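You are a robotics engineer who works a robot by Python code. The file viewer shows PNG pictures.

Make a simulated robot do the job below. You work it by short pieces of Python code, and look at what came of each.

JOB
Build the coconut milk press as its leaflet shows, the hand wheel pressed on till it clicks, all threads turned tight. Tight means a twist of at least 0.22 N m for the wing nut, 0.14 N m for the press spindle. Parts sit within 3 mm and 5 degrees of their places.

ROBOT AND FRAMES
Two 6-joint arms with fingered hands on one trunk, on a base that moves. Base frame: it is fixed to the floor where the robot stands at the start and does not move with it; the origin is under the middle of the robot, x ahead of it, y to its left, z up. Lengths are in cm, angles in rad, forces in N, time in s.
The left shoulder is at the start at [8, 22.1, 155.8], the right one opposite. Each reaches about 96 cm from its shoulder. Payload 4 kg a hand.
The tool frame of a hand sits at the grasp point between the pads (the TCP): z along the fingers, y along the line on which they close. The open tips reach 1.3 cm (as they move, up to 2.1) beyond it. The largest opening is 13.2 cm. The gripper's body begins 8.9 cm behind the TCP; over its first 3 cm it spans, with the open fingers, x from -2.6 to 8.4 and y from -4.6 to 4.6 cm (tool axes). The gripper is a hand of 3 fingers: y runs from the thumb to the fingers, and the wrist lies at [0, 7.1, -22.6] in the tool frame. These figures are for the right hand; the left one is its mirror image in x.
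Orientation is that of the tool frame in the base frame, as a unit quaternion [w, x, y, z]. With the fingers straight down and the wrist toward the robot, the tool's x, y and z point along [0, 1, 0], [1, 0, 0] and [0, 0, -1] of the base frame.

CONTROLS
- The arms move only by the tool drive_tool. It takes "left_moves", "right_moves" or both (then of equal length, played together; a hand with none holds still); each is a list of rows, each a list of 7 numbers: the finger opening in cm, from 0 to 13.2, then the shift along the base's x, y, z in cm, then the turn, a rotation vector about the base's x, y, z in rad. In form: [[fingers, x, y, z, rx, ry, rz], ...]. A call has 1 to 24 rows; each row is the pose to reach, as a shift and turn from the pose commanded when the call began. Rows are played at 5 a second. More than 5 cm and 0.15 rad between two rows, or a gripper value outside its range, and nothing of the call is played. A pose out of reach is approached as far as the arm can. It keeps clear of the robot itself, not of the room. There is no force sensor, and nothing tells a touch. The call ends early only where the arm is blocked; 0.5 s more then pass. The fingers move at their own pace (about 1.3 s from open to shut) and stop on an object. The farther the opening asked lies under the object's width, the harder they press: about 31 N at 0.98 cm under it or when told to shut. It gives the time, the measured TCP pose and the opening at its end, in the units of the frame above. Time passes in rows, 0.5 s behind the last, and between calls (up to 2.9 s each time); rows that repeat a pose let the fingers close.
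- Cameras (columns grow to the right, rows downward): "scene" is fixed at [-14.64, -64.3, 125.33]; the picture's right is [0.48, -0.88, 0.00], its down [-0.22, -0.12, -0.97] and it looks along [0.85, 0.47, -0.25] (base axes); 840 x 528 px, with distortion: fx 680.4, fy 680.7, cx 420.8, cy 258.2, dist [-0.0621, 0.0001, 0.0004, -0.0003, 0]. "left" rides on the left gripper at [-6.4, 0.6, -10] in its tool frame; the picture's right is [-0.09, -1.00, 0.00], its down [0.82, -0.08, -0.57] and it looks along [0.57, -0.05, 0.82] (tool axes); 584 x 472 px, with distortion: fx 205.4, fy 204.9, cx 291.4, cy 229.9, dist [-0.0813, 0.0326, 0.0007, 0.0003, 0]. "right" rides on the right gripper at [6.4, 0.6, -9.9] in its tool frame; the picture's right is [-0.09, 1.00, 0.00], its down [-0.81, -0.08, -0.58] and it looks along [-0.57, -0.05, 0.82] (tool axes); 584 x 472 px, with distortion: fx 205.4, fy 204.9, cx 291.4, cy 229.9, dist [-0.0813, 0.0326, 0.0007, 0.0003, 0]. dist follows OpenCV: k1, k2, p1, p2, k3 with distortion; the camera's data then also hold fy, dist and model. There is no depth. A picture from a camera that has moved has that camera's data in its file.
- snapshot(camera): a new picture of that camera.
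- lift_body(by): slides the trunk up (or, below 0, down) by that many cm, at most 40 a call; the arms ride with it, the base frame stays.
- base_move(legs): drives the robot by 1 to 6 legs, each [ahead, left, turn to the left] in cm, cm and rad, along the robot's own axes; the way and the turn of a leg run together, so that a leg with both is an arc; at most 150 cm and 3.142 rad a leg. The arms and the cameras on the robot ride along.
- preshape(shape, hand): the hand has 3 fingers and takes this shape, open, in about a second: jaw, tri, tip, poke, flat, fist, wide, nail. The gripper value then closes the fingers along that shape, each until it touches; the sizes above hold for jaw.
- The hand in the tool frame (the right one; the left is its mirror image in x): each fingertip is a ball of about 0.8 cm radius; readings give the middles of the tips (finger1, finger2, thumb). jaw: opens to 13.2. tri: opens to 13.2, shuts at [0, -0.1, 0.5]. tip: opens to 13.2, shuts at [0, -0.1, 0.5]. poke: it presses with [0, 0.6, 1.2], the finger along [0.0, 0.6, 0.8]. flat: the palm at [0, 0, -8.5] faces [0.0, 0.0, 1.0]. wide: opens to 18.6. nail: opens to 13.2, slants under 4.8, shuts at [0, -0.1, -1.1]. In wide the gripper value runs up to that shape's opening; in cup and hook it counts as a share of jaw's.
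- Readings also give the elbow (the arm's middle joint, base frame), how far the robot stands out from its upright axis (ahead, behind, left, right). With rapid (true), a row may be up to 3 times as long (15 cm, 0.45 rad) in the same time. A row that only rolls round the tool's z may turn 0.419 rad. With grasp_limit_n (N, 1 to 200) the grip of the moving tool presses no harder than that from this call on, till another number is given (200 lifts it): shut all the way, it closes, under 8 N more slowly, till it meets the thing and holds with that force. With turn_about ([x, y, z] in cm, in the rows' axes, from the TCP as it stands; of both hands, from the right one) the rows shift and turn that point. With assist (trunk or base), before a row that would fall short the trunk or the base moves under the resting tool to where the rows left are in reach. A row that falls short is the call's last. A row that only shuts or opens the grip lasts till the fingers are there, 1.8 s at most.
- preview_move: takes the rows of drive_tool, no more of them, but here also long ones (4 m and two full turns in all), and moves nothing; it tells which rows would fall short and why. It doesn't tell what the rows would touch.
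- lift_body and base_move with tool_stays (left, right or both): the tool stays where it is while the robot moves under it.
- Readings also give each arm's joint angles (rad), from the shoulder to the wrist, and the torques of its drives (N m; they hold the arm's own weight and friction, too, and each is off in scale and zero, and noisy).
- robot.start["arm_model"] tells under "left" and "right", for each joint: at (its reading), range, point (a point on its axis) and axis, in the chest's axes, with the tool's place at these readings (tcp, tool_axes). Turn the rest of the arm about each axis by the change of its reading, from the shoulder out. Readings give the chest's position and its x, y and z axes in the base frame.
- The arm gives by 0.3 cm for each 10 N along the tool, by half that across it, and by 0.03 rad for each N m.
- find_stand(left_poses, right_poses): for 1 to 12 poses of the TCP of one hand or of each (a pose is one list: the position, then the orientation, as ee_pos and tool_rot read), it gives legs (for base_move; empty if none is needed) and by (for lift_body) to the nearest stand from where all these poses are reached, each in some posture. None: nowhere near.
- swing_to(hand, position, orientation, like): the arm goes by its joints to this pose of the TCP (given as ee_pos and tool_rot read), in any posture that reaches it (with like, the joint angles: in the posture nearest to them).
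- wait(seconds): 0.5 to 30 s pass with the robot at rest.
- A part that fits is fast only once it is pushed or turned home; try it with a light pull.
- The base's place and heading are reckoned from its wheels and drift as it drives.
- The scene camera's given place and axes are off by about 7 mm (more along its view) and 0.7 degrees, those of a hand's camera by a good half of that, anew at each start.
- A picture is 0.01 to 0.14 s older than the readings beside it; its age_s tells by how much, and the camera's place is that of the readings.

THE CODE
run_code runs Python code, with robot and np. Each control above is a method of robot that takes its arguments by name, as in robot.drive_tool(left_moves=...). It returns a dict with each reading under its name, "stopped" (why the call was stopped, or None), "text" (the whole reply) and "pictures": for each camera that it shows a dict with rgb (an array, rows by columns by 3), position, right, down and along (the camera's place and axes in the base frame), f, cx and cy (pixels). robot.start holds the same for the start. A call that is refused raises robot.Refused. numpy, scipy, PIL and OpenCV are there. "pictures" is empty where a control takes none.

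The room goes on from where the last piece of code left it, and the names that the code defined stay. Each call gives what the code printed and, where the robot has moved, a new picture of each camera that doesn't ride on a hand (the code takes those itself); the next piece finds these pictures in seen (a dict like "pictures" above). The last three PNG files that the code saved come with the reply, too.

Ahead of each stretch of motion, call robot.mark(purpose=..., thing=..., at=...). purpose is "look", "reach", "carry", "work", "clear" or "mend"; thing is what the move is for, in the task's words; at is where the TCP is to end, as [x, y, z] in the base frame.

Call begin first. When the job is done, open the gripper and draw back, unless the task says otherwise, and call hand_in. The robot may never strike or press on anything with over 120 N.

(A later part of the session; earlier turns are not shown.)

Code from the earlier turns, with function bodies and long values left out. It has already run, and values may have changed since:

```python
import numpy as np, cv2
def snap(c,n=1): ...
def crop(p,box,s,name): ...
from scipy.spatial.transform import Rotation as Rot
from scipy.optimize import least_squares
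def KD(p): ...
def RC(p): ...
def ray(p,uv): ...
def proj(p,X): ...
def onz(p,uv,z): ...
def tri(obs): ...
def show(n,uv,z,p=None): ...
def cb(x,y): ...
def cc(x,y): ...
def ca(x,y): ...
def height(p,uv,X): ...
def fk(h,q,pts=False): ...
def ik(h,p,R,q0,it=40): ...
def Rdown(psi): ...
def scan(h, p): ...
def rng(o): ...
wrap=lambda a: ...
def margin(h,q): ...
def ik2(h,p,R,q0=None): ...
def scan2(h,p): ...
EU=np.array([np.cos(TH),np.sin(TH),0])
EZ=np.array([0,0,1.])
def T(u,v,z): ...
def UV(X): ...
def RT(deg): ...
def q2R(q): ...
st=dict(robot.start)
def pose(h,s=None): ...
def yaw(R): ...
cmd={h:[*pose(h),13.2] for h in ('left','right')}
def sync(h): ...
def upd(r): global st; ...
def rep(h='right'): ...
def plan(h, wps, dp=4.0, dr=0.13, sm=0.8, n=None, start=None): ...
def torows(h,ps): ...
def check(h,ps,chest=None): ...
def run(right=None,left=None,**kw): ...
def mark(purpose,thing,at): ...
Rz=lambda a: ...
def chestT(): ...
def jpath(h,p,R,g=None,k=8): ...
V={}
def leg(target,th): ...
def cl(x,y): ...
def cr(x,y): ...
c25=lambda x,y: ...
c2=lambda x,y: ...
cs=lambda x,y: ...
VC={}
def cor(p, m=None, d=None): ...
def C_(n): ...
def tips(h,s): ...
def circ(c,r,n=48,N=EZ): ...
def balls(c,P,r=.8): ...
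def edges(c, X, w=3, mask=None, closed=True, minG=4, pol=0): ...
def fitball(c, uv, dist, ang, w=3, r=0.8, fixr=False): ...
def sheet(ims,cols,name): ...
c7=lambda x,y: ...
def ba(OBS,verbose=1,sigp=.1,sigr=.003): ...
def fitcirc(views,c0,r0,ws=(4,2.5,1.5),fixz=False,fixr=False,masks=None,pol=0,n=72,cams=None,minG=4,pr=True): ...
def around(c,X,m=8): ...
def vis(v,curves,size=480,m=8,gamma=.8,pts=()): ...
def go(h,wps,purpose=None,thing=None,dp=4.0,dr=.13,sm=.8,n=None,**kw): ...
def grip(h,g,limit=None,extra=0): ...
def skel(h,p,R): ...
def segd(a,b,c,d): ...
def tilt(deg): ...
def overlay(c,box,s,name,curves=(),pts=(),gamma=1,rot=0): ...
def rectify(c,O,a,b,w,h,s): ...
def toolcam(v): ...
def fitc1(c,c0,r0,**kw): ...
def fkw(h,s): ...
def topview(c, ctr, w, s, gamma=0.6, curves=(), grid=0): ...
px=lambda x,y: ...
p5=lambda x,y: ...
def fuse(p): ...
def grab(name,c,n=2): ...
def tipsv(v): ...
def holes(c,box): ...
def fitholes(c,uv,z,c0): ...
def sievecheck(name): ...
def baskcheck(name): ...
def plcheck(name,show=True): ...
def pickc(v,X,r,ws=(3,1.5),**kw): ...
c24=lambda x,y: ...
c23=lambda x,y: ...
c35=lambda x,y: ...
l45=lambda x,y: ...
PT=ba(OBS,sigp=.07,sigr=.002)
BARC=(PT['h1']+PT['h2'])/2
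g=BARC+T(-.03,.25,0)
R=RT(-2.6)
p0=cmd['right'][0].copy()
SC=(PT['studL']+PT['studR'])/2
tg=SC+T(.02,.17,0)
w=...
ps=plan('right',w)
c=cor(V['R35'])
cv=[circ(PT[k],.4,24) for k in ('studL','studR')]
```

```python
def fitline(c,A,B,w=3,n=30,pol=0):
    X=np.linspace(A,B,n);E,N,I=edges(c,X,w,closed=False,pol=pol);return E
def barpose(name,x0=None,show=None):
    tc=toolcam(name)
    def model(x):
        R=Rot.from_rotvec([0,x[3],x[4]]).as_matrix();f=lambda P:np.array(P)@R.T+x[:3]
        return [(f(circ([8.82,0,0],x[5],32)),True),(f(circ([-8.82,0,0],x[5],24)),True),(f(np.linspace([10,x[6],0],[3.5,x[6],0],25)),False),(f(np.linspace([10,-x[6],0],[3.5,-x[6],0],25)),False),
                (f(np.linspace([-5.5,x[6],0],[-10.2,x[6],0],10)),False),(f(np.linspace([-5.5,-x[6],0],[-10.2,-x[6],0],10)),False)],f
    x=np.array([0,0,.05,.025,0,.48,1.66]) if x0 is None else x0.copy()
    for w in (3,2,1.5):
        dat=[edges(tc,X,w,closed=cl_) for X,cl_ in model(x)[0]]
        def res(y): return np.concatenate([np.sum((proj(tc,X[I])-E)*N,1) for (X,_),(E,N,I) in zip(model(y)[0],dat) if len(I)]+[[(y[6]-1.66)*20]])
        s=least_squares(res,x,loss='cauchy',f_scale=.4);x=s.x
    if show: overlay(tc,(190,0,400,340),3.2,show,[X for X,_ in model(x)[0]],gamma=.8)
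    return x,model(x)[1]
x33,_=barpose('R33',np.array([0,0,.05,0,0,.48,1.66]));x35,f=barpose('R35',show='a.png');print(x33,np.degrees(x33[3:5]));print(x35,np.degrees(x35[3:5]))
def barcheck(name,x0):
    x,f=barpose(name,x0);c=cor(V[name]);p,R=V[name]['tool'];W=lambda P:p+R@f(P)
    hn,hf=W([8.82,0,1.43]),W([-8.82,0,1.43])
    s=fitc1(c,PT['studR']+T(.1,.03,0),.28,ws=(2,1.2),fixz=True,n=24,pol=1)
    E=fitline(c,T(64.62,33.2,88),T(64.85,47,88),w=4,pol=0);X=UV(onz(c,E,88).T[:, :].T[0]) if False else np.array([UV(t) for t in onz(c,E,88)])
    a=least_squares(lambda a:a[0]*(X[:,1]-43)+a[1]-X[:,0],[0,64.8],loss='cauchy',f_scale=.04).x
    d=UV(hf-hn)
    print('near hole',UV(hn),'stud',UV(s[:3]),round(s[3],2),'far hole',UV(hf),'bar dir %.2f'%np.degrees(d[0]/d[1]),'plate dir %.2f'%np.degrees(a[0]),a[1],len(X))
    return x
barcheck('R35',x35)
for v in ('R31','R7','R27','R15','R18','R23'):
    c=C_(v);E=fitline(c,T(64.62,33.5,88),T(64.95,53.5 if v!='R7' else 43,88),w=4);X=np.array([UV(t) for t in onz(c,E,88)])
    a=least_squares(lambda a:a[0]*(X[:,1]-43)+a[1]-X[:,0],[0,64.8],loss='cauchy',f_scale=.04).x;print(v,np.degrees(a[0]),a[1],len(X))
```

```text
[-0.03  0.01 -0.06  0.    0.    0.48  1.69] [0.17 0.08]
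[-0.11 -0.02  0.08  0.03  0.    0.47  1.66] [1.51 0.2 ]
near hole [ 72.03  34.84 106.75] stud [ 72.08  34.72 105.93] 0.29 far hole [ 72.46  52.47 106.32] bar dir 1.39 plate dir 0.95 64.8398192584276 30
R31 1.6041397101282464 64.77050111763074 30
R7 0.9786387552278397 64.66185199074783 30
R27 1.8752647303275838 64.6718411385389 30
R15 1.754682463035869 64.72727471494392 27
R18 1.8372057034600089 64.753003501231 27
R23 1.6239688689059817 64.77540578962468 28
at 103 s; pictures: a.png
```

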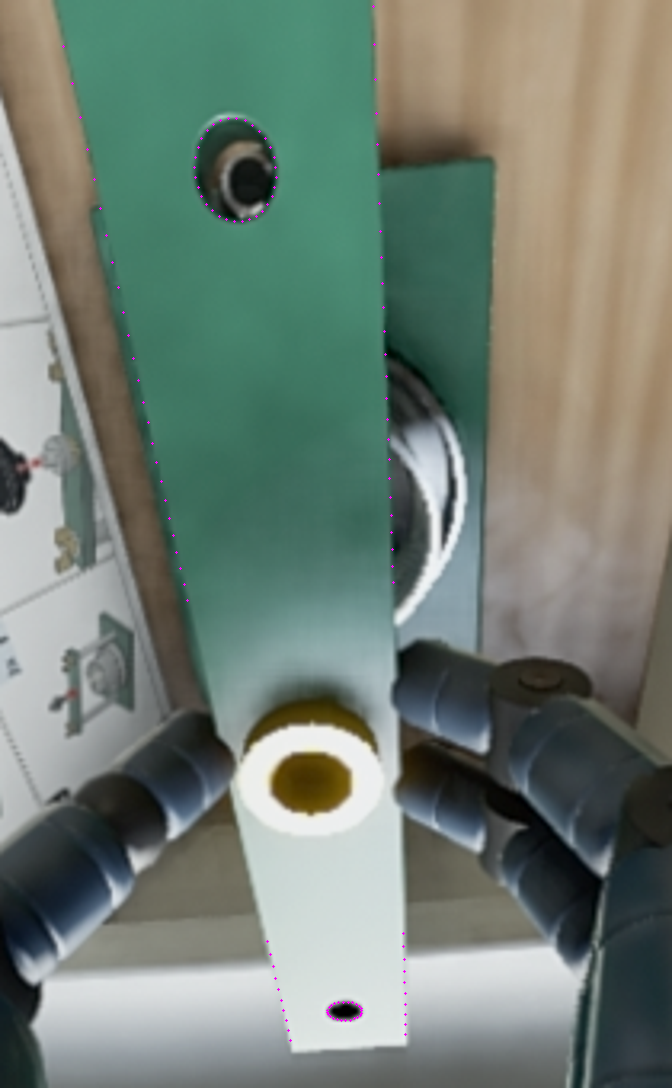

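```python
def cylsil(c,xy,r,z0,z1,n=20):
    d=np.r_[xy,0]-np.r_[c['position'][:2],0];D=np.linalg.norm(d);d/=D;t=np.cross(EZ,d);s=r/D;k=np.sqrt(1-s*s)
    return [np.linspace(np.r_[xy,z0]+r*(sg*k*t-s*d),np.r_[xy,z1]+r*(sg*k*t-s*d),n) for sg in (1,-1)]
def postplane(v,xy,r,z0,z1,w=2):
    c=C_(v);d=np.r_[xy,0]-np.r_[c['position'][:2],0];d/=np.linalg.norm(d);t=np.cross(EZ,d)[:2];x=np.array([0,r])
    for it in range(2):
        dat=[edges(c,X,w,closed=False,minG=3) for X in cylsil(c,xy+x[0]*t,x[1],z0,z1)]
        res=lambda y:np.concatenate([np.sum((proj(c,X[I])-E)*N,1) for X,(E,N,I) in zip(cylsil(c,xy+y[0]*t,y[1],z0,z1),dat) if len(I)]+[[(y[1]-r)*1]])
        s=least_squares(res,x,loss='cauchy',f_scale=.3);x=s.x;w=1.3
    print(v,'n(uv)',UV(np.r_[t,0])[:2],'off %.3f r %.3f med %.2f'%(x[0],x[1],np.median(abs(s.fun))),[len(q[2]) for q in dat]);return t,x[0]
for k in ('studR','studL'):
    print(k,UV(PT[k]))
    for v in ('S2','S7','S31','S35','L2','L7','L31'):
        postplane(v,PT[k][:2],.88,96.5,102.3)
for v in ('R31','R7','R27','R21','R18'): postplane(v,PT['studR'][:2],.88,90,96 if v in('R18','R21') else 101,w=4)
for v in ('R18','R15','R24'): postplane(v,PT['studL'][:2],.88,88.5,90,w=3)
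sheet([overlay(C_(v),(195,185,345,335),4.5,None,sum([cylsil(C_(v),PT[k][:2],.88,90,102.5) for k in('studR','studL')],[]),gamma=.7) for v in ('S2','S31')],2,'a.png')
```

```text
studR [ 71.95  34.71 105.93]
S2 n(uv) [-0.84  0.55] off 0.028 r 0.898 med 0.18 [17, 16]
S7 n(uv) [-0.84  0.55] off 0.011 r 0.914 med 0.11 [13, 17]
S31 n(uv) [-0.84  0.55] off 0.003 r 0.904 med 0.18 [17, 18]
S35 n(uv) [-0.84  0.55] off 0.005 r 0.903 med 0.20 [18, 18]
L2 n(uv) [0.4  0.92] off -0.081 r 0.884 med 0.10 [13, 19]
L7 n(uv) [0.38 0.92] off 0.071 r 0.886 med 0.08 [16, 13]
L31 n(uv) [0.38 0.92] off -0.036 r 0.890 med 0.10 [16, 19]
studL [ 72.25  52.36 105.96]
S2 n(uv) [-0.87  0.49] off -0.169 r 0.861 med 0.19 [20, 19]
S7 n(uv) [-0.87  0.49] off -0.152 r 0.881 med 0.11 [20, 19]
S31 n(uv) [-0.87  0.49] off -0.166 r 0.866 med 0.12 [20, 20]
S35 n(uv) [-0.87  0.49] off -0.171 r 0.862 med 0.10 [20, 19]
L2 n(uv) [-0.18  0.98] off -0.067 r 0.919 med 0.19 [15, 20]
L7 n(uv) [-0.16  0.99] off 0.093 r 0.937 med 0.11 [12, 20]
L31 n(uv) [-0.16  0.99] off -0.018 r 0.869 med 0.12 [19, 19]
R31 n(uv) [0.59 0.81] off -0.027 r 0.896 med 0.07 [20, 14]
R7 n(uv) [0.5  0.87] off 0.014 r 0.898 med 0.08 [18, 15]
R27 n(uv) [0.59 0.81] off 0.054 r 0.906 med 0.15 [19, 14]
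R21 n(uv) [0.62 0.78] off 0.029 r 0.895 med 0.11 [19, 18]
R18 n(uv) [0.66 0.75] off 0.053 r 0.897 med 0.09 [20, 19]
R18 n(uv) [-0.9   0.44] off -0.085 r 0.780 med 0.54 [16, 12]
R15 n(uv) [-0.9   0.43] off 0.074 r 0.776 med 0.27 [2, 6]
R24 n(uv) [-0.9   0.43] off -0.166 r 0.873 med 0.11 [20, 16]
at 103 s; pictures: a.png
```

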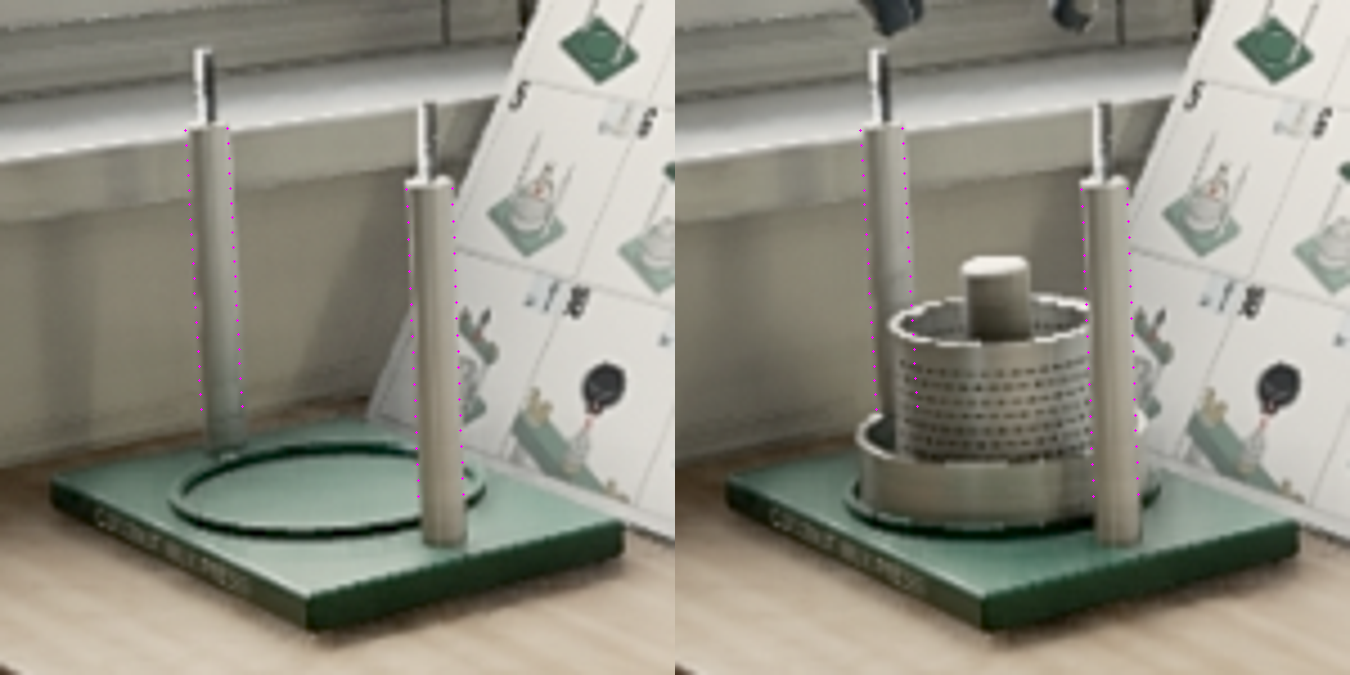

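```python
g=cmd['right'][0]+T(.09,-.15,-.42);R=Rot.from_rotvec(EU*np.radians(1.4)).as_matrix()@Rz(np.radians(-.25))@cmd['right'][1]
go('right',[(g,R,None,.25)],'carry','cross bar',sm=.4)
grab('R36','right',4);x36=barcheck('R36',x35);print(x36,st['right_joint torques'])
overlay(cor(V['R36']),(225,10,305,110),7,'a.png',gamma=.7)
```

```text
right t 104.5 uvz [ 72.19  43.45 107.7 ] yaw 178.8 err [-0.03 -0.1  -0.08] roterr(deg) [-0.03  0.12  0.03] open 3.0 q [-0.86  0.49  0.    1.33 -0.51 -1.34 -2.26]
near hole [ 72.02  34.77 106.23] stud [ 71.98  34.8  105.93] 0.29 far hole [ 72.46  52.41 106.21] bar dir 1.42 plate dir 0.92 64.7257079644875 30
[-0.1  -0.02  0.07  0.03  0.    0.47  1.66] [1.77, 23.68, 0.49, 12.17, -0.72, 0.45, -0.07]
at 105 s; pictures: scene, a.png
```

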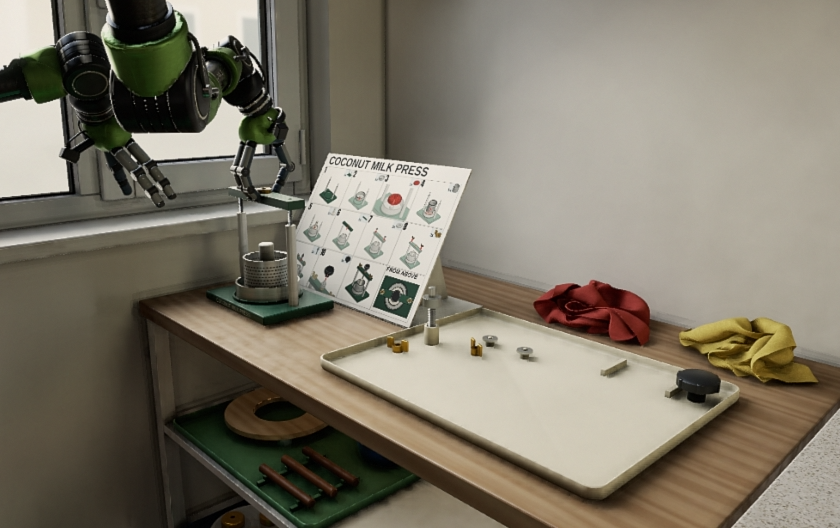

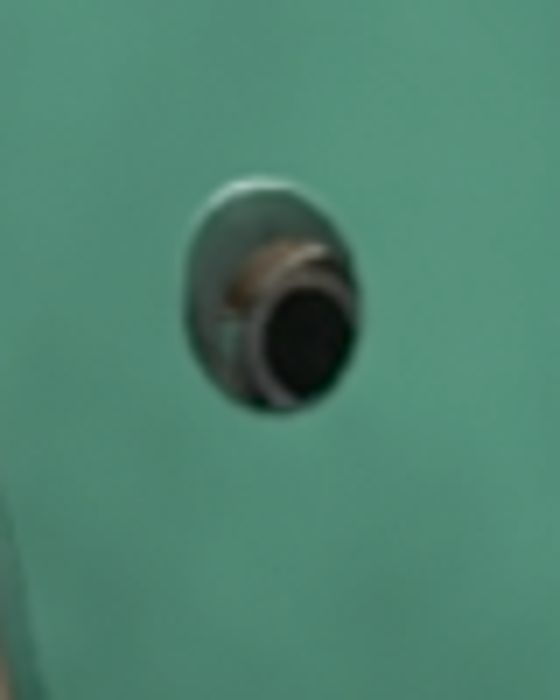

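```python
g=cmd['right'][0]+T(0,.02,-1.05)
go('right',[(g,None,None,.35)],'carry','cross bar',sm=.4)
grab('R37','right',4);x37,f=barpose('R37',x36);print(x37,np.degrees(x37[3:5]),st['right_joint torques'])
overlay(cor(V['R37']),(190,0,400,340),3,'a.png',gamma=.8)
```

```text
right t 105.7 uvz [ 72.22  43.54 106.74] yaw 178.9 err [ 0.01 -0.04  0.01] roterr(deg) [-0.03  0.12  0.13] open 3.01 q [-0.86  0.49  0.    1.3  -0.52 -1.32 -2.25]
[-0.11 -0.02  0.09  0.03  0.    0.48  1.66] [1.62 0.07] [2.19, 24.39, 0.04, 12.04, -1.0, 0.63, -0.02]
at 106 s; pictures: scene, a.png
```

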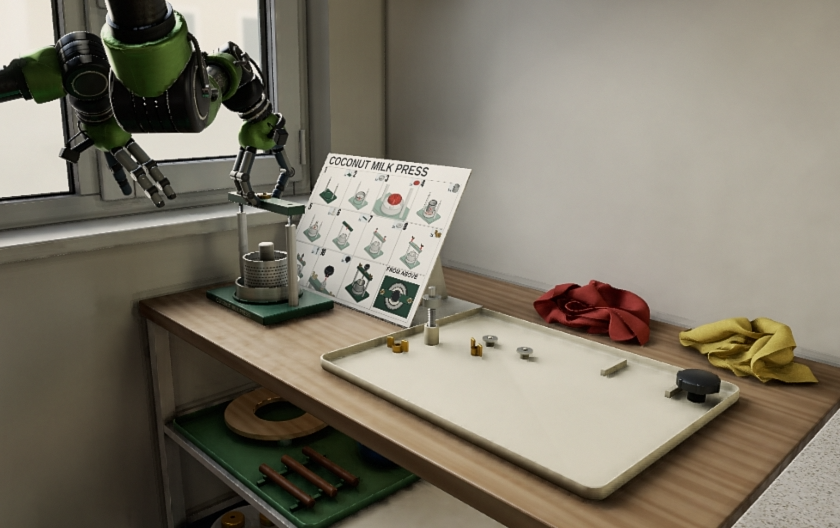

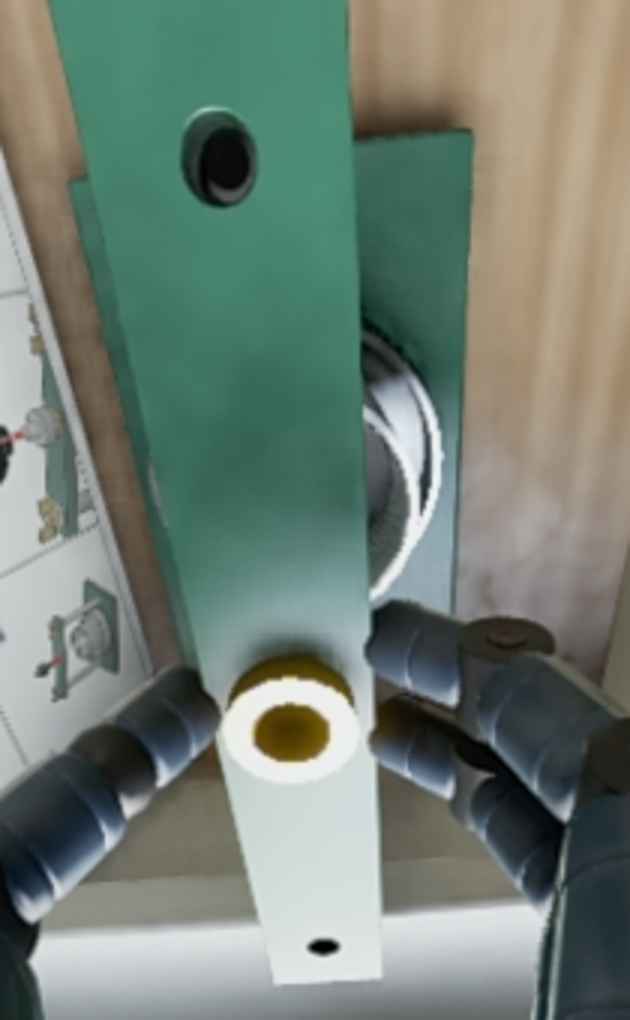

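```python
g=cmd['right'][0].copy()
go('right',[(np.r_[g[:2],105.0],None,None,.7),(np.r_[g[:2],104.1],None,None,.45)],'carry','cross bar',sm=.4)
grab('R38','right',4);x38,f=barpose('R38',x37);print(x38,np.degrees(x38[3:5]),st['right_joint torques'])
grab('L38','left',3);grab('S38','scene',3);VC['L38']=VC['L31']
overlay(cor(V['R38']),(190,0,400,340),3,'a.png',gamma=.8)
sheet([overlay(C_('L38'),(170,215,330,295),8,None,gamma=1,rot=180),overlay(C_('S38'),(215,180,325,240),11.6,None,gamma=.7)],1,'b.png')
```

```text
right t 107.3 uvz [ 72.25  43.4  104.55] yaw 178.9 err [ 0.04 -0.17  0.45] roterr(deg) [0.07 0.05 0.13] open 3.05 q [-0.86  0.48  0.    1.24 -0.53 -1.26 -2.22]
[-0.05 -0.03  0.06  0.03  0.    0.48  1.68] [1.53 0.02] [1.57, 19.29, 0.84, 8.32, -0.51, 0.51, 0.05]
at 107 s; pictures: scene, a.png, b.png
```

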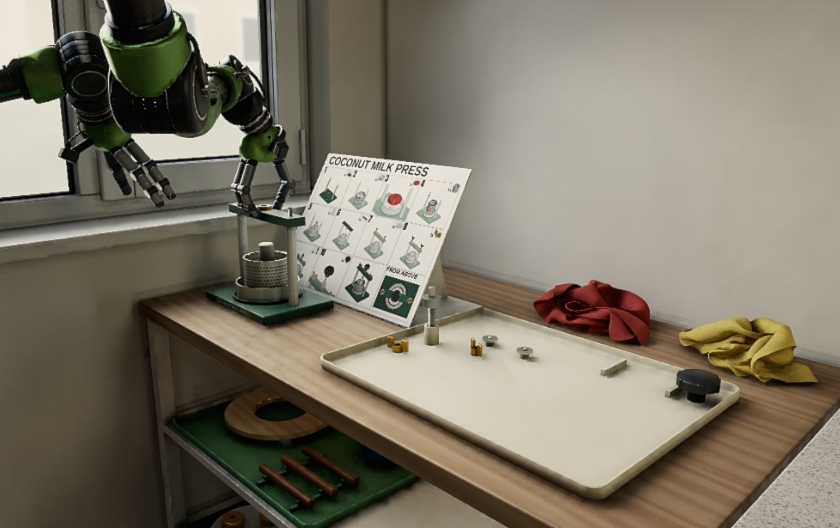

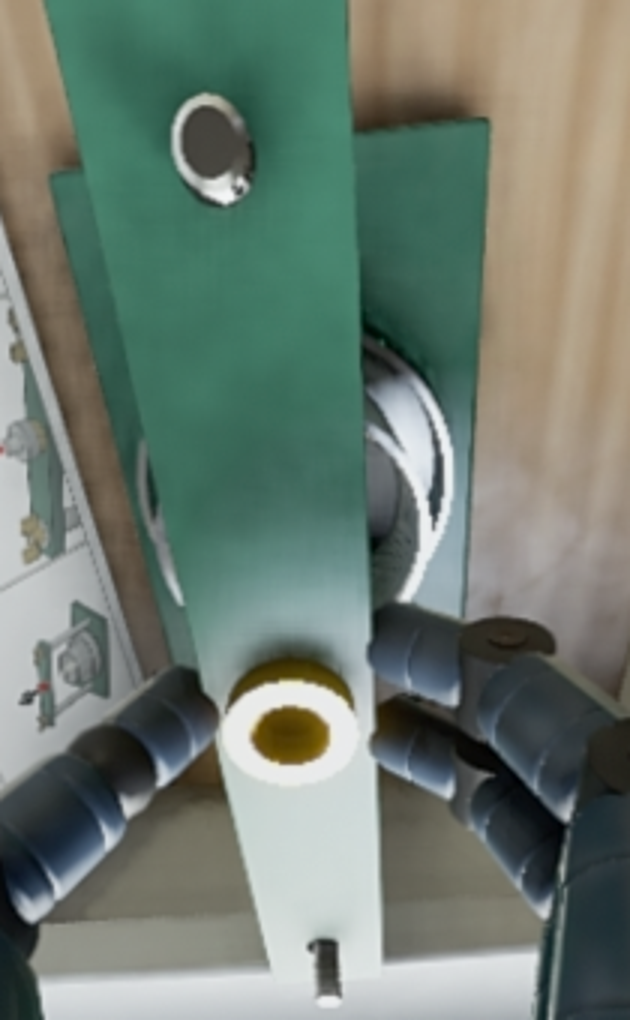

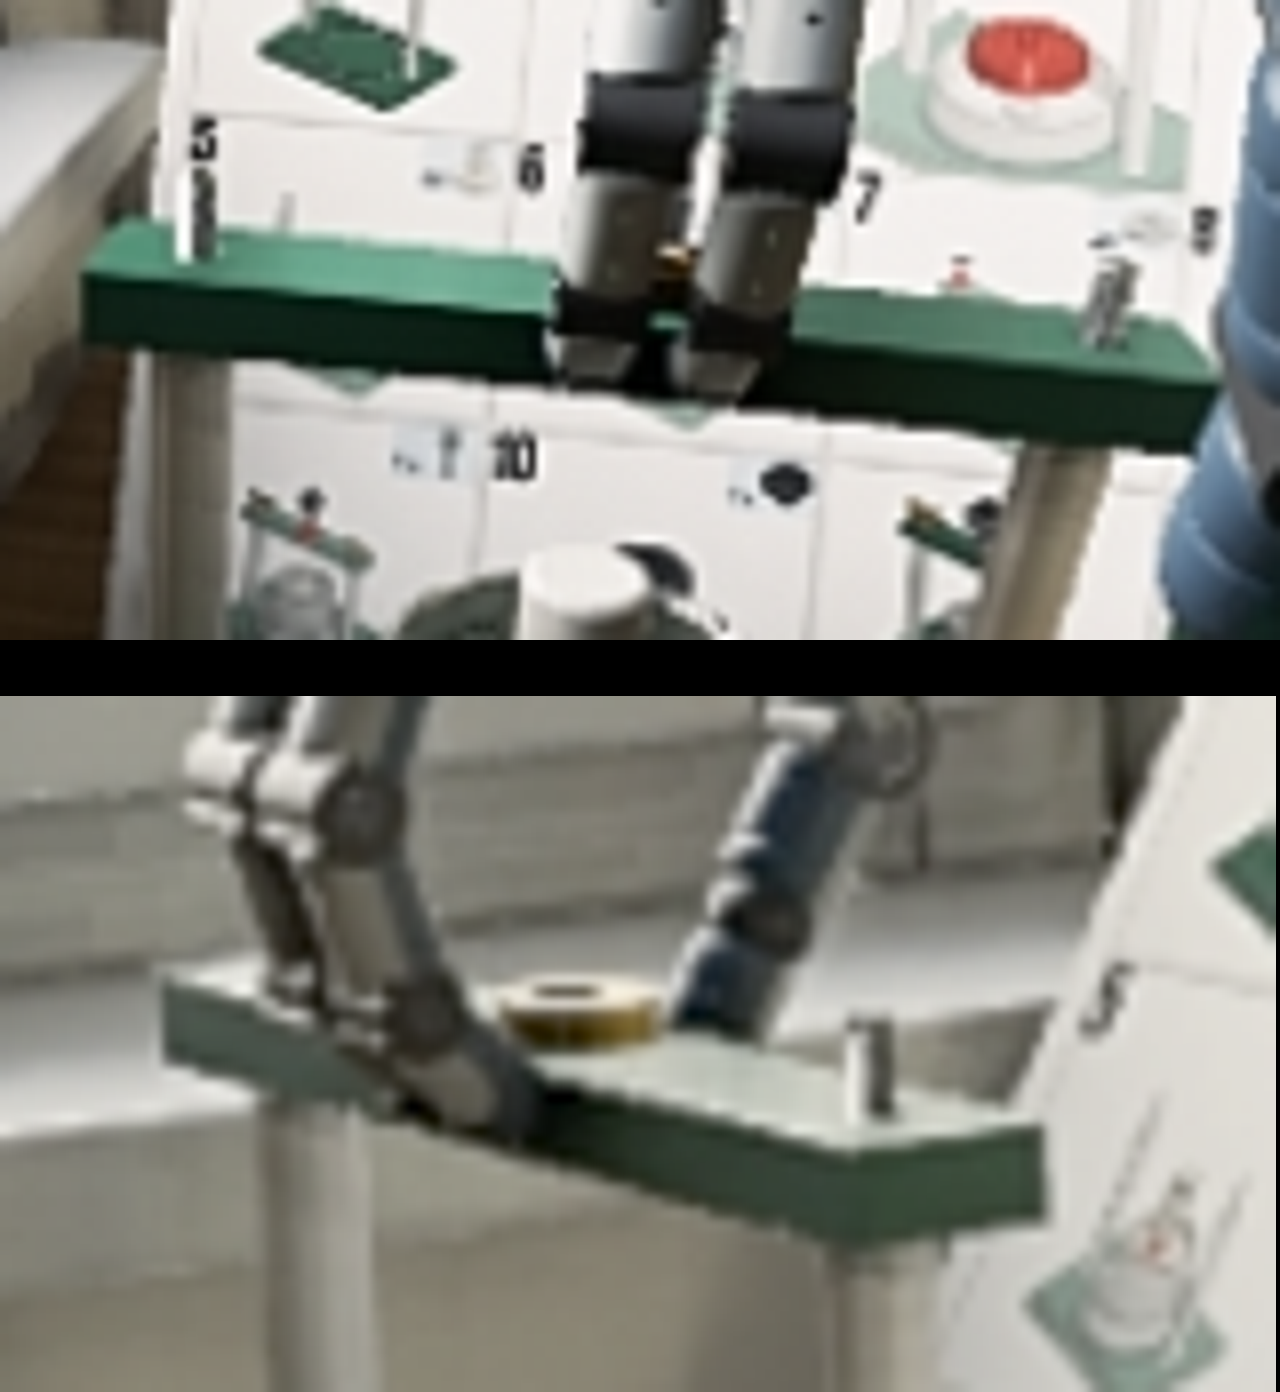

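```python
x38,f=barpose('R38',x37);p,R=V['R38']['tool'];W=lambda P:p+R@f(P);c=cor(V['R38'])
hn,hf,hc=W([8.82,0,0]),W([-8.82,0,0]),W([0,0,0]);print(UV(hn),UV(hf),UV(hc))
c3=lambda x,y:(190+x/3-.5,y/3-.5)
print('far stud top',UV(height(c,c3(329,1000),hf)))
s=fitc1(c,np.r_[hn[:2],105.95],.29,ws=(3,1.5),fixz=True,n=24,pol=1);print(UV(s[:3]),s[3])
s=fitc1(c,s[:3],.29,ws=(2,1.5),fixr=True,n=24,pol=1);print(UV(s[:3]),s[3])
c10=C_('R10')
for n,(a,b) in {'nut1':((1103,52),(1213,158)),'nut2':((551,62),(650,248))}.items():
    A,B=onz(c10,c25(*a),88.5),onz(c10,c25(*b),88.5);d=UV(B-A);print(n,UV(A),UV(B),np.degrees(np.arctan2(d[1],d[0])),np.linalg.norm(d))
cc_=UV(st['chest position'])
places={'w2':(85.7,-7,88),'w1':(85.9,0,88),'nut2':(81.4,-.9,88),'nut1':(73.4,8.2,88),'spin':(79.7,7.2,94.2),'postL':(72.5,52.35,106.5),'postR':(72,34.7,106.5),'spind':(72.25,43.5,108)}
print(' '*10,''.join('|' if d%90==0 else ' ' for d in range(-180,181,10)))
for zc in (151,):
    for n,(u,v,z) in places.items(): print(f'R {n:8s}',scan2('right',np.array([u-cc_[0],v-cc_[1],z-zc]))[:37])
    for n in ('nut1','postL','postR','spind'):
        u,v,z=places[n];print(f'L {n:8s}',scan2('left',np.array([u-cc_[0],v-cc_[1],z-zc]))[:37])
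sheet([topview(c10,PT['nut1'],6,110,.8,grid=.5),overlay(C_('S38'),(380,325,420,365),16.5,None,gamma=.8),overlay(C_('S38'),(462,325,502,365),16.5,None,gamma=.8),overlay(C_('S38'),(505,332,545,372),16.5,None,gamma=.8)],2,'a.png')
```

```text
[ 72.12  34.67 104.47] [ 72.46  52.31 104.46] [ 72.29  43.49 104.47]
far stud top [ 72.37  52.31 106.04]
[ 72.05  34.73 105.95] 0.29407131415583143
[ 72.04  34.75 106.07] 0.2900000330343857
nut1 [73.73  6.47 88.5 ] [73.14 10.04 88.5 ] 99.3115414364799 3.613857856913564
nut2 [80.58 -2.58 88.5 ] [82.21  0.84 88.5 ] 64.64469474714144 3.7912974569651205
           |        |        |        |        |
R w2       +#########xxxxxxxxxxxxxxx#...........
R w1       .##########xxxxxxxxxxxxxxx#########+.
R nut2     .###############xxxx###############+.
R nut1     +.###########++.........+###########+
R spin     +.##########++...........+##########+
R postL    ####+.+########xxxxxxxxxxxxxxxx#.....
R postR    ###..+#######+................+######
R spind    ####..########++..............+######
L nut1     ######xxxxxxxxxxxxxxxxx#########.####
L postL    +.+######+...................+######+
L postR    #######+..................++######..#
L spind    .+#####+....................+######..
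at 107 s; pictures: a.png
```

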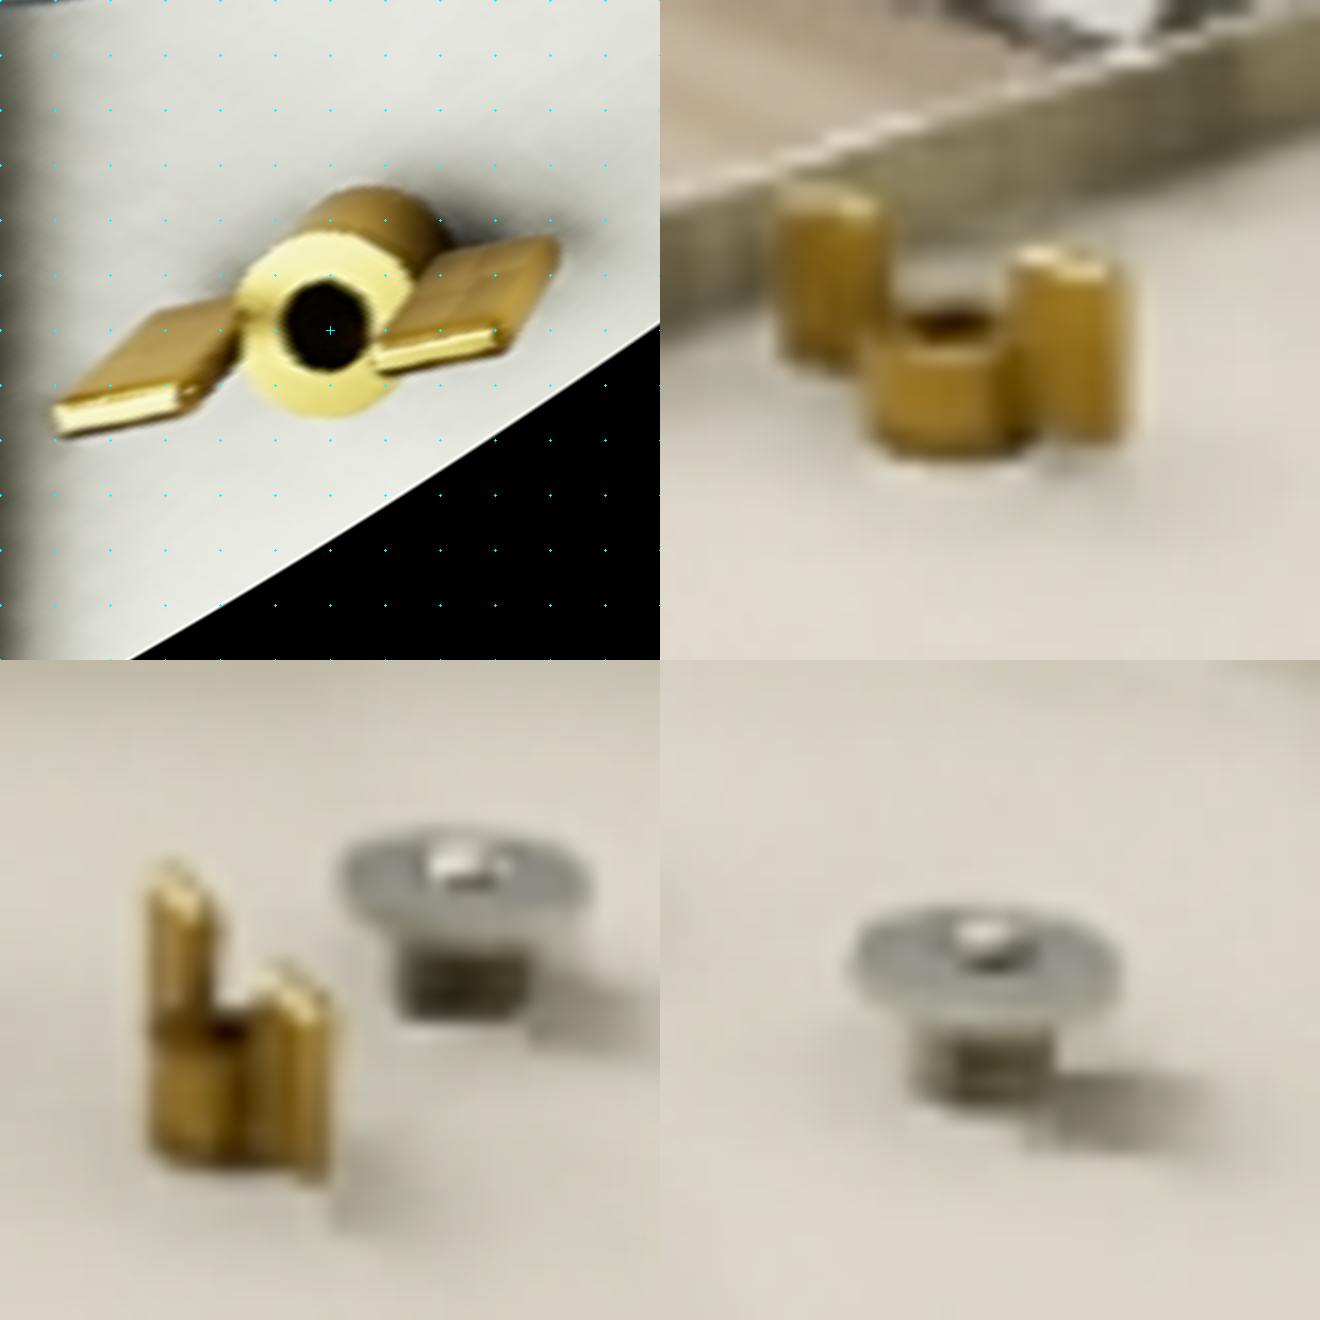

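```python
STR=T(72.06,34.72,106.04);STL=T(72.42,52.33,106.04);BOSS=T(72.25,43.5,105.25)
p0=cmd['right'][0]+[0,0,.4];R=cmd['right'][1];P=PT['washer2']
mark('clear','cross bar',p0+[0,0,4])
ps0=[(p0,R,3.8),(p0,R,5.2)]
ps=plan('right',[(p0+[0,0,2.5],None,5.2,1.5),(p0+T(0,-2,5),RT(177),5.0,2.5),(T(75,22,108),RT(160),4.4),(np.r_[P[:2],102]+T(0,4,0),RT(142),4.2),(np.r_[P[:2],97.5],RT(140),4.2,3)],start=[p0,R,5.2])
m,q=check('right',ps);print(len(ps),m);assert m.min()>.02
run(right=ps0+ps[:4]);mark('reach','washer',np.r_[P[:2],91.5]);run(right=ps[4:])
r=upd(robot.lift_body(by=-6))
for h in cmd: cmd[h][0]=cmd[h][0]-[0,0,6]
rep();rep('left');print(st['chest position'])
grab('R39','right',4);c=cor(V['R39'])
x=fitc1(c,P,1.25,ws=(4,2,1.5),fixz=True);print(UV(x[:3]),x[3])
overlay(c,(140,60,460,320),4.2,'a.png',[circ(x[:3],x[3])]+balls(c,tipsv('R39')),[PT[k] for k in PT],gamma=.9)
```

```text
19 [0.74 0.71 0.66 0.61 0.58 0.56 0.55 0.54 0.55 0.58 0.62 0.61 0.6  0.59 0.59 0.59 0.6  0.61 0.62]
right t 115.2 uvz [85.85 -7.14 91.69] yaw 140.0 err [ 0.11 -0.18  0.19] roterr(deg) [0.   0.   0.05] open 4.24 q [ 0.07  0.38  0.    1.2  -0.45 -1.03 -2.4 ]
left t 115.2 uvz [ 51.59  47.94 103.28] yaw -88.4 err [ 0.09 -0.06 -0.02] roterr(deg) [-0.   -0.01 -0.19] open 13.21 q [-0.36 -0.69  0.    2.48 -0.8  -1.64 -1.12]
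[27.42, 15.82, 151.21]
[85.87 -6.81 87.73] 1.2559917648492938
at 115 s; pictures: scene, a.png
```

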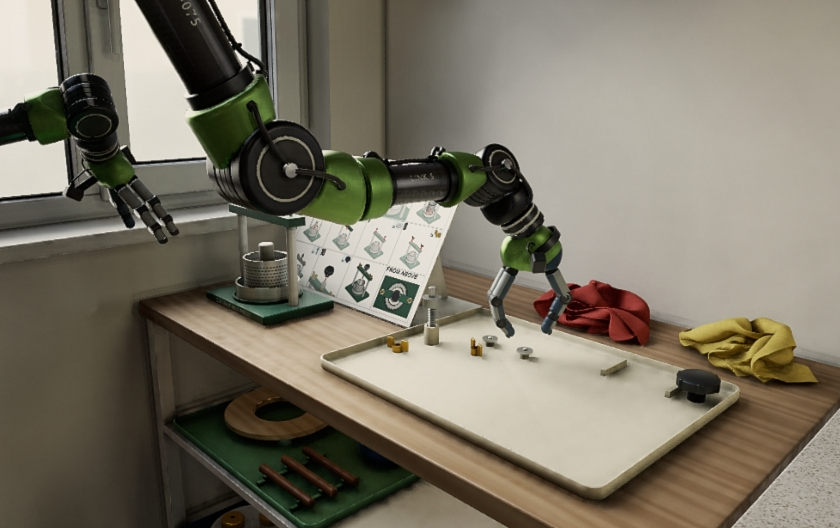

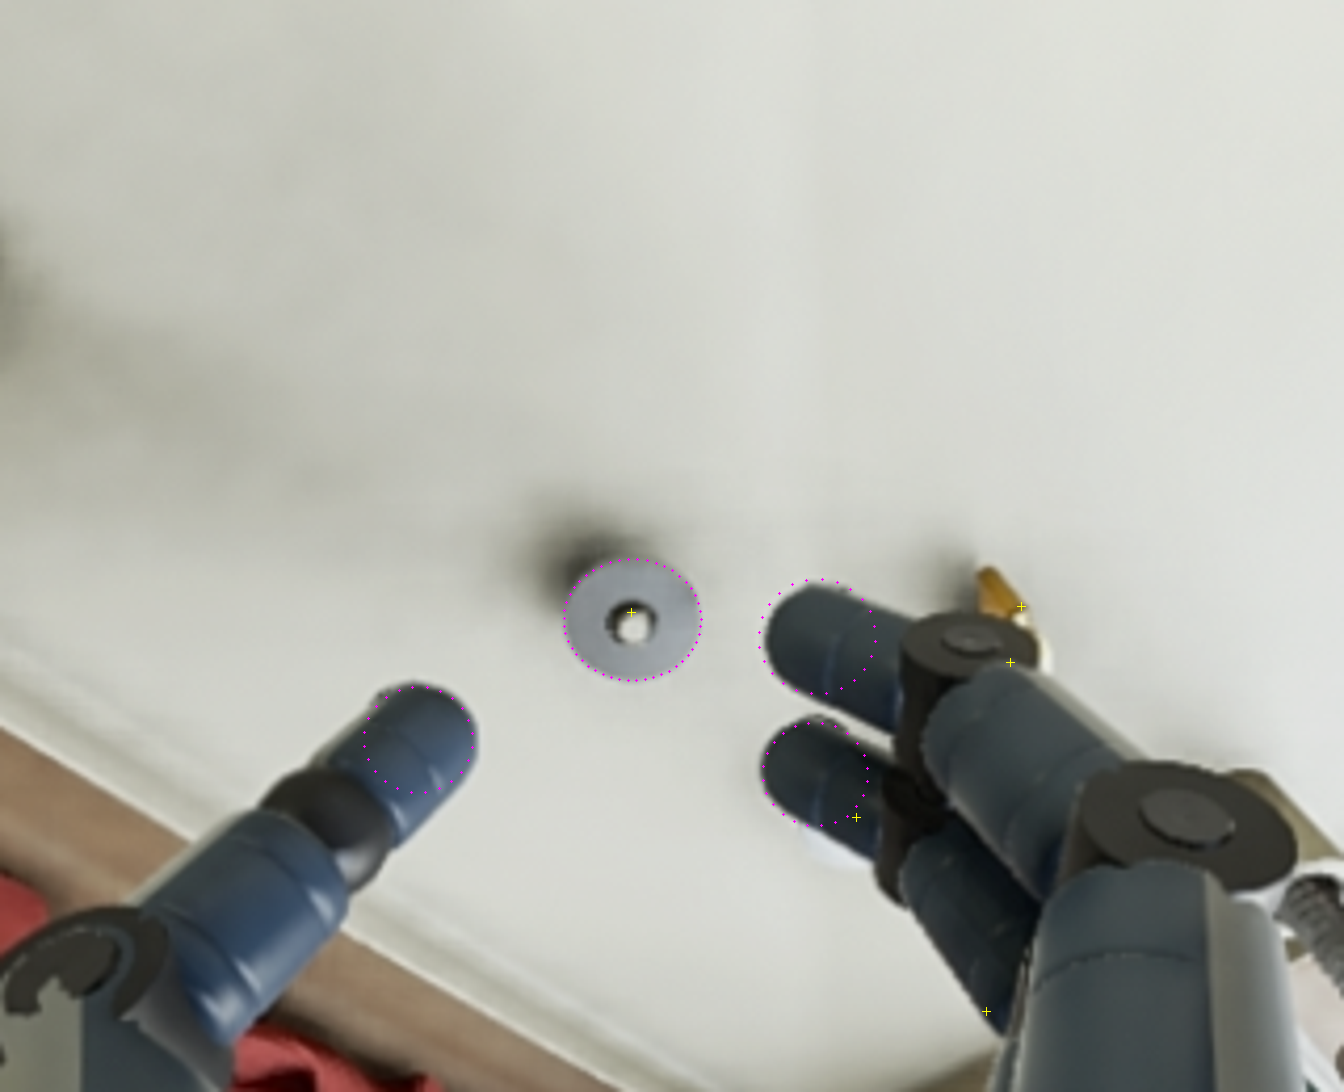

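```python
p,R=V['R39']['tool'];W2=T(85.84,-6.84,87.78);d=W2-(p+R@[0,.19,0]);g=cmd['right'][0]+d;g[2]=88.05
go('right',[(np.r_[g[:2],89.3],None,4.0,1.5),(g,None,3.6,1.0)],'reach','washer',sm=.5);print(st['right_fingertips'],st['right_joint torques'])
grab('R40','right',3);tc=toolcam('R40');z=V['R40']['tool'][0][2]-87.78
x=fitc1(tc,np.array([0,.19,z]),1.25,ws=(4,2,1.5),fixz=True,mask=[(90,110)]);print(x)
x2=fitc1(tc,np.array([0,.19,z]),1.25,ws=(4,2,1.5),fixr=True,mask=[(90,110)]);print(x2)
overlay(tc,(220,160,360,280),8,'a.png',[circ(x[:3],x[3])]+balls(tc,np.array(st['right_fingertips'])),gamma=.9)
```

```text
right t 116.4 uvz [85.88 -6.98 88.14] yaw 139.9 err [ 0.02 -0.13  0.09] roterr(deg) [-0.06  0.1  -0.06] open 3.6 q [ 0.07  0.4   0.    1.06 -0.49 -0.93 -2.33]
[[1.28, 2.59, 0.51], [-1.28, 2.58, 0.49], [0.11, -2.67, 0.42]] [1.88, 17.32, 0.14, 9.0, -0.42, 0.27, -0.01]
[-0.    0.17  0.34  1.24]
[-0.04  0.16  0.38  1.25]
at 116 s; pictures: scene, a.png
```

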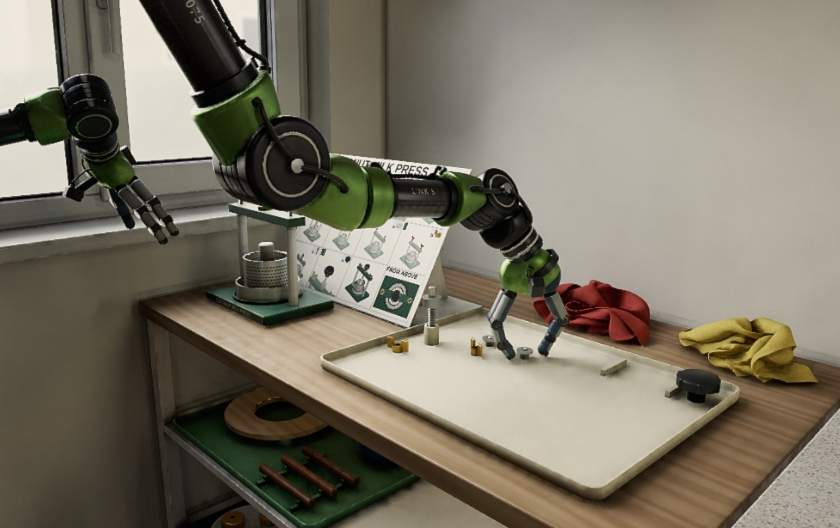

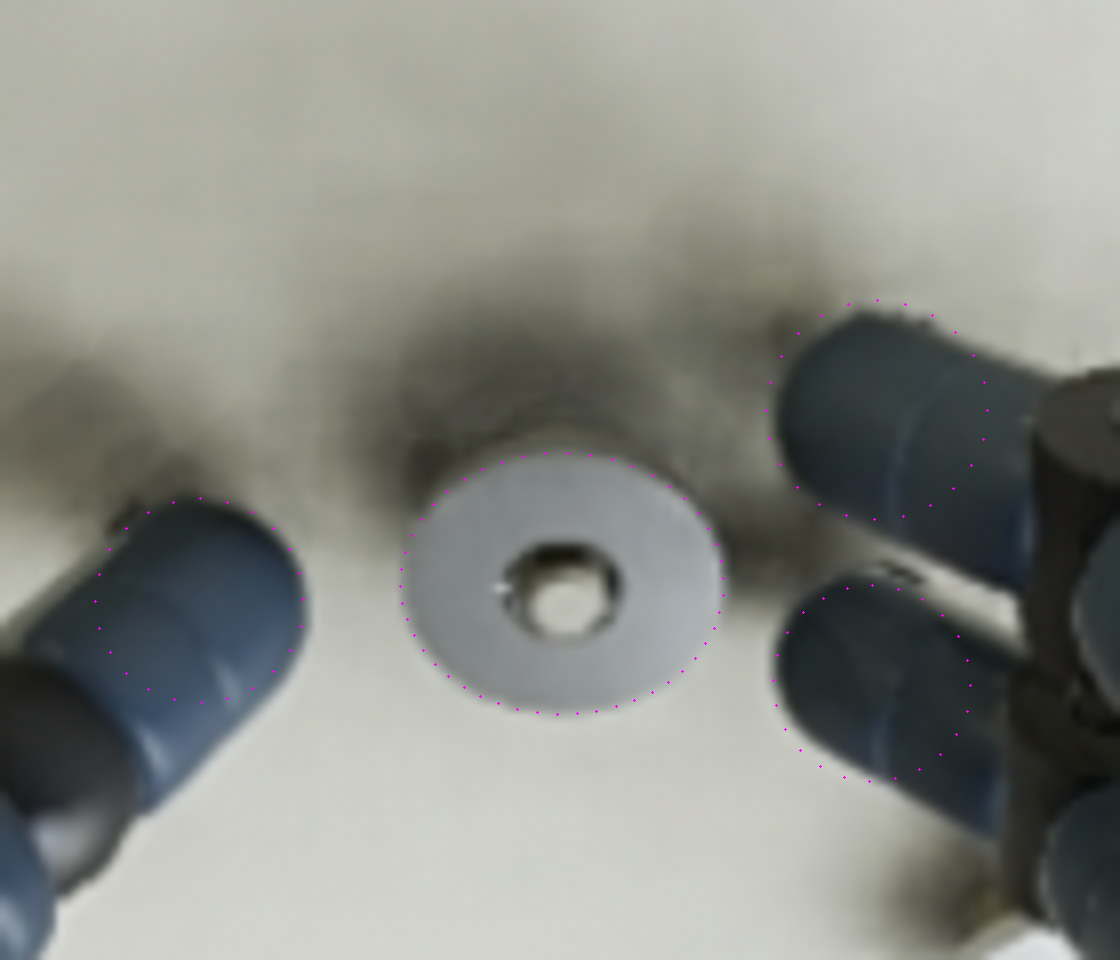

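```python
mark('reach','washer',cmd['right'][0])
grip('right',0,6,extra=2)
def washerpose(name,x0=(0,.15,.36),show=None):
    tc=toolcam(name)
    def model(x):
        N=np.array([x[3],x[4],1.]);return [circ(x[:3],1.25,48,N),circ(x[:3],.45,24,N)]
    x=np.r_[x0,0,0.]
    for w in (3,2,1.5):
        dat=[edges(tc,X,w if i==0 else 1.5) for i,X in enumerate(model(x))]
        res=lambda y:np.concatenate([np.sum((proj(tc,X[I])-E)*N,1) for X,(E,N,I) in zip(model(y),dat) if len(I)]+[(y[:3]-x0)*2,y[3:]*5])
        x=least_squares(res,x,loss='cauchy',f_scale=.3).x
    print('washer in hand',x[:3],'tilt',np.degrees(x[3:]))
    return x,model(x)
grab('R41','right',3);washerpose('R41')
p0=cmd['right'][0].copy()
go('right',[(p0+[0,0,1.2],None,None,.6),(p0+[0,0,4],None,None,2)],'carry','washer',sm=.5);print(st['right_fingertips'])
grab('R42','right',3);xw,cv=washerpose('R42')
sheet([overlay(toolcam(v),(240,170,345,275),6.5,None,cv if v=='R42' else [],gamma=.9) for v in ('R41','R42')],2,'a.png')
```

```text
open 1.71 tips [[1.23, 1.34, 0.35], [-1.25, 1.68, 0.71], [-0.01, -1.63, 0.37]] t 118.0
washer in hand [-0.1   0.25  0.34] tilt [ 2.28 -2.78]
right t 119.5 uvz [85.85 -6.92 92.19] yaw 139.9 err [-0.01 -0.07  0.14] roterr(deg) [ 0.    0.   -0.06] open 1.67 q [ 0.07  0.38  0.    1.22 -0.45 -1.04 -2.4 ]
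[[1.15, 1.46, 0.52], [-1.11, 1.67, 0.48], [0.0, -1.64, 0.29]]
washer in hand [-0.02  0.22  0.39] tilt [-7.81 -3.23]
at 119 s; pictures: scene, a.png
```

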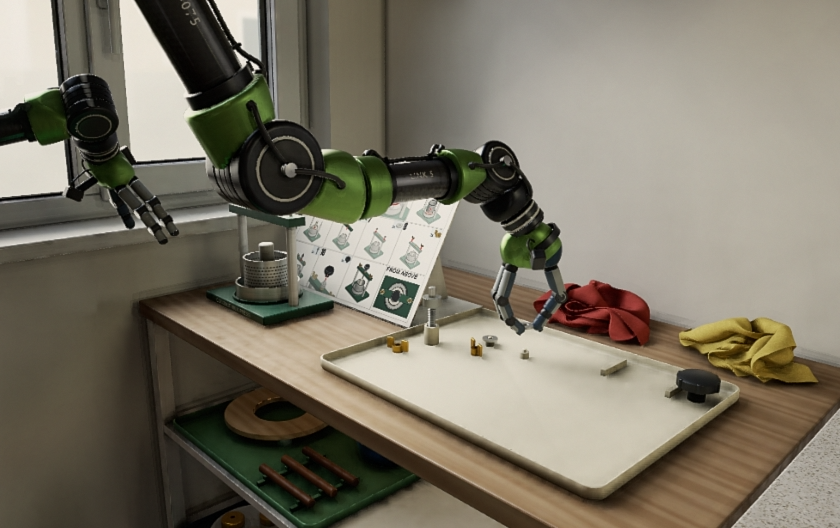

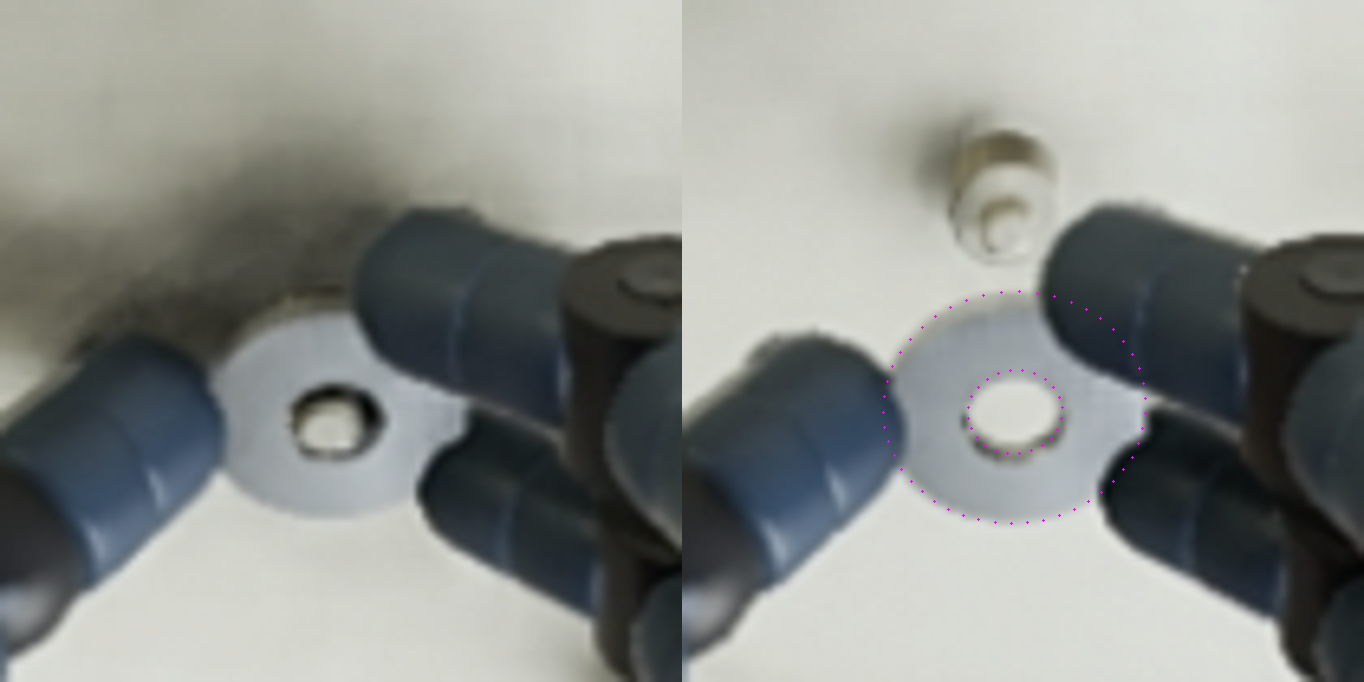

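```python
R=RT(180);tg=STL-R@[-.02,.22,0]+T(0,.15,0)
w=[(T(83,-4,100),RT(145),None),(T(75,20,109),RT(165),None),(np.r_[tg[:2],109.5]-T(0,4,0),R,None),(np.r_[tg[:2],109.2],R,None,2),(np.r_[tg[:2],107.3],R,None,1)]
go('right',w,'carry','washer')
grab('R43','right',4);grab('L43','left',3);grab('S43','scene',3)
xw,cv=washerpose('R43');p,R=V['R43']['tool'];print('washer',UV(p+R@xw[:3]))
c=cor(V['R43']);stud=lambda S:[circ(S,.29,20),circ(S-[0,0,.12],.4,20),circ(np.r_[S[:2],104.47],.47,20)]
sheet([overlay(c,(240,160,345,265),6.5,None,stud(STL),gamma=1),overlay(cor(V['L43']),(280,300,340,360),11.3,None,stud(STL),gamma=1,rot=180),overlay(C_('S43'),(215,170,275,230),11.3,None,stud(STL),gamma=.7),overlay(c,(150,0,450,300),2.27,None,gamma=1)],2,'a.png')
```

```text
right t 125.2 uvz [ 72.87  52.3  107.38] yaw -180.0 err [ 0.23 -0.16  0.08] roterr(deg) [0.27 0.37 0.02] open 1.64 q [-0.95  0.75  0.    1.03 -0.55 -1.36 -2.2 ]
washer in hand [0.05 0.21 0.17] tilt [-1.52 -2.94]
washer [ 72.6   52.21 107.15]
at 125 s; pictures: scene, a.png
```

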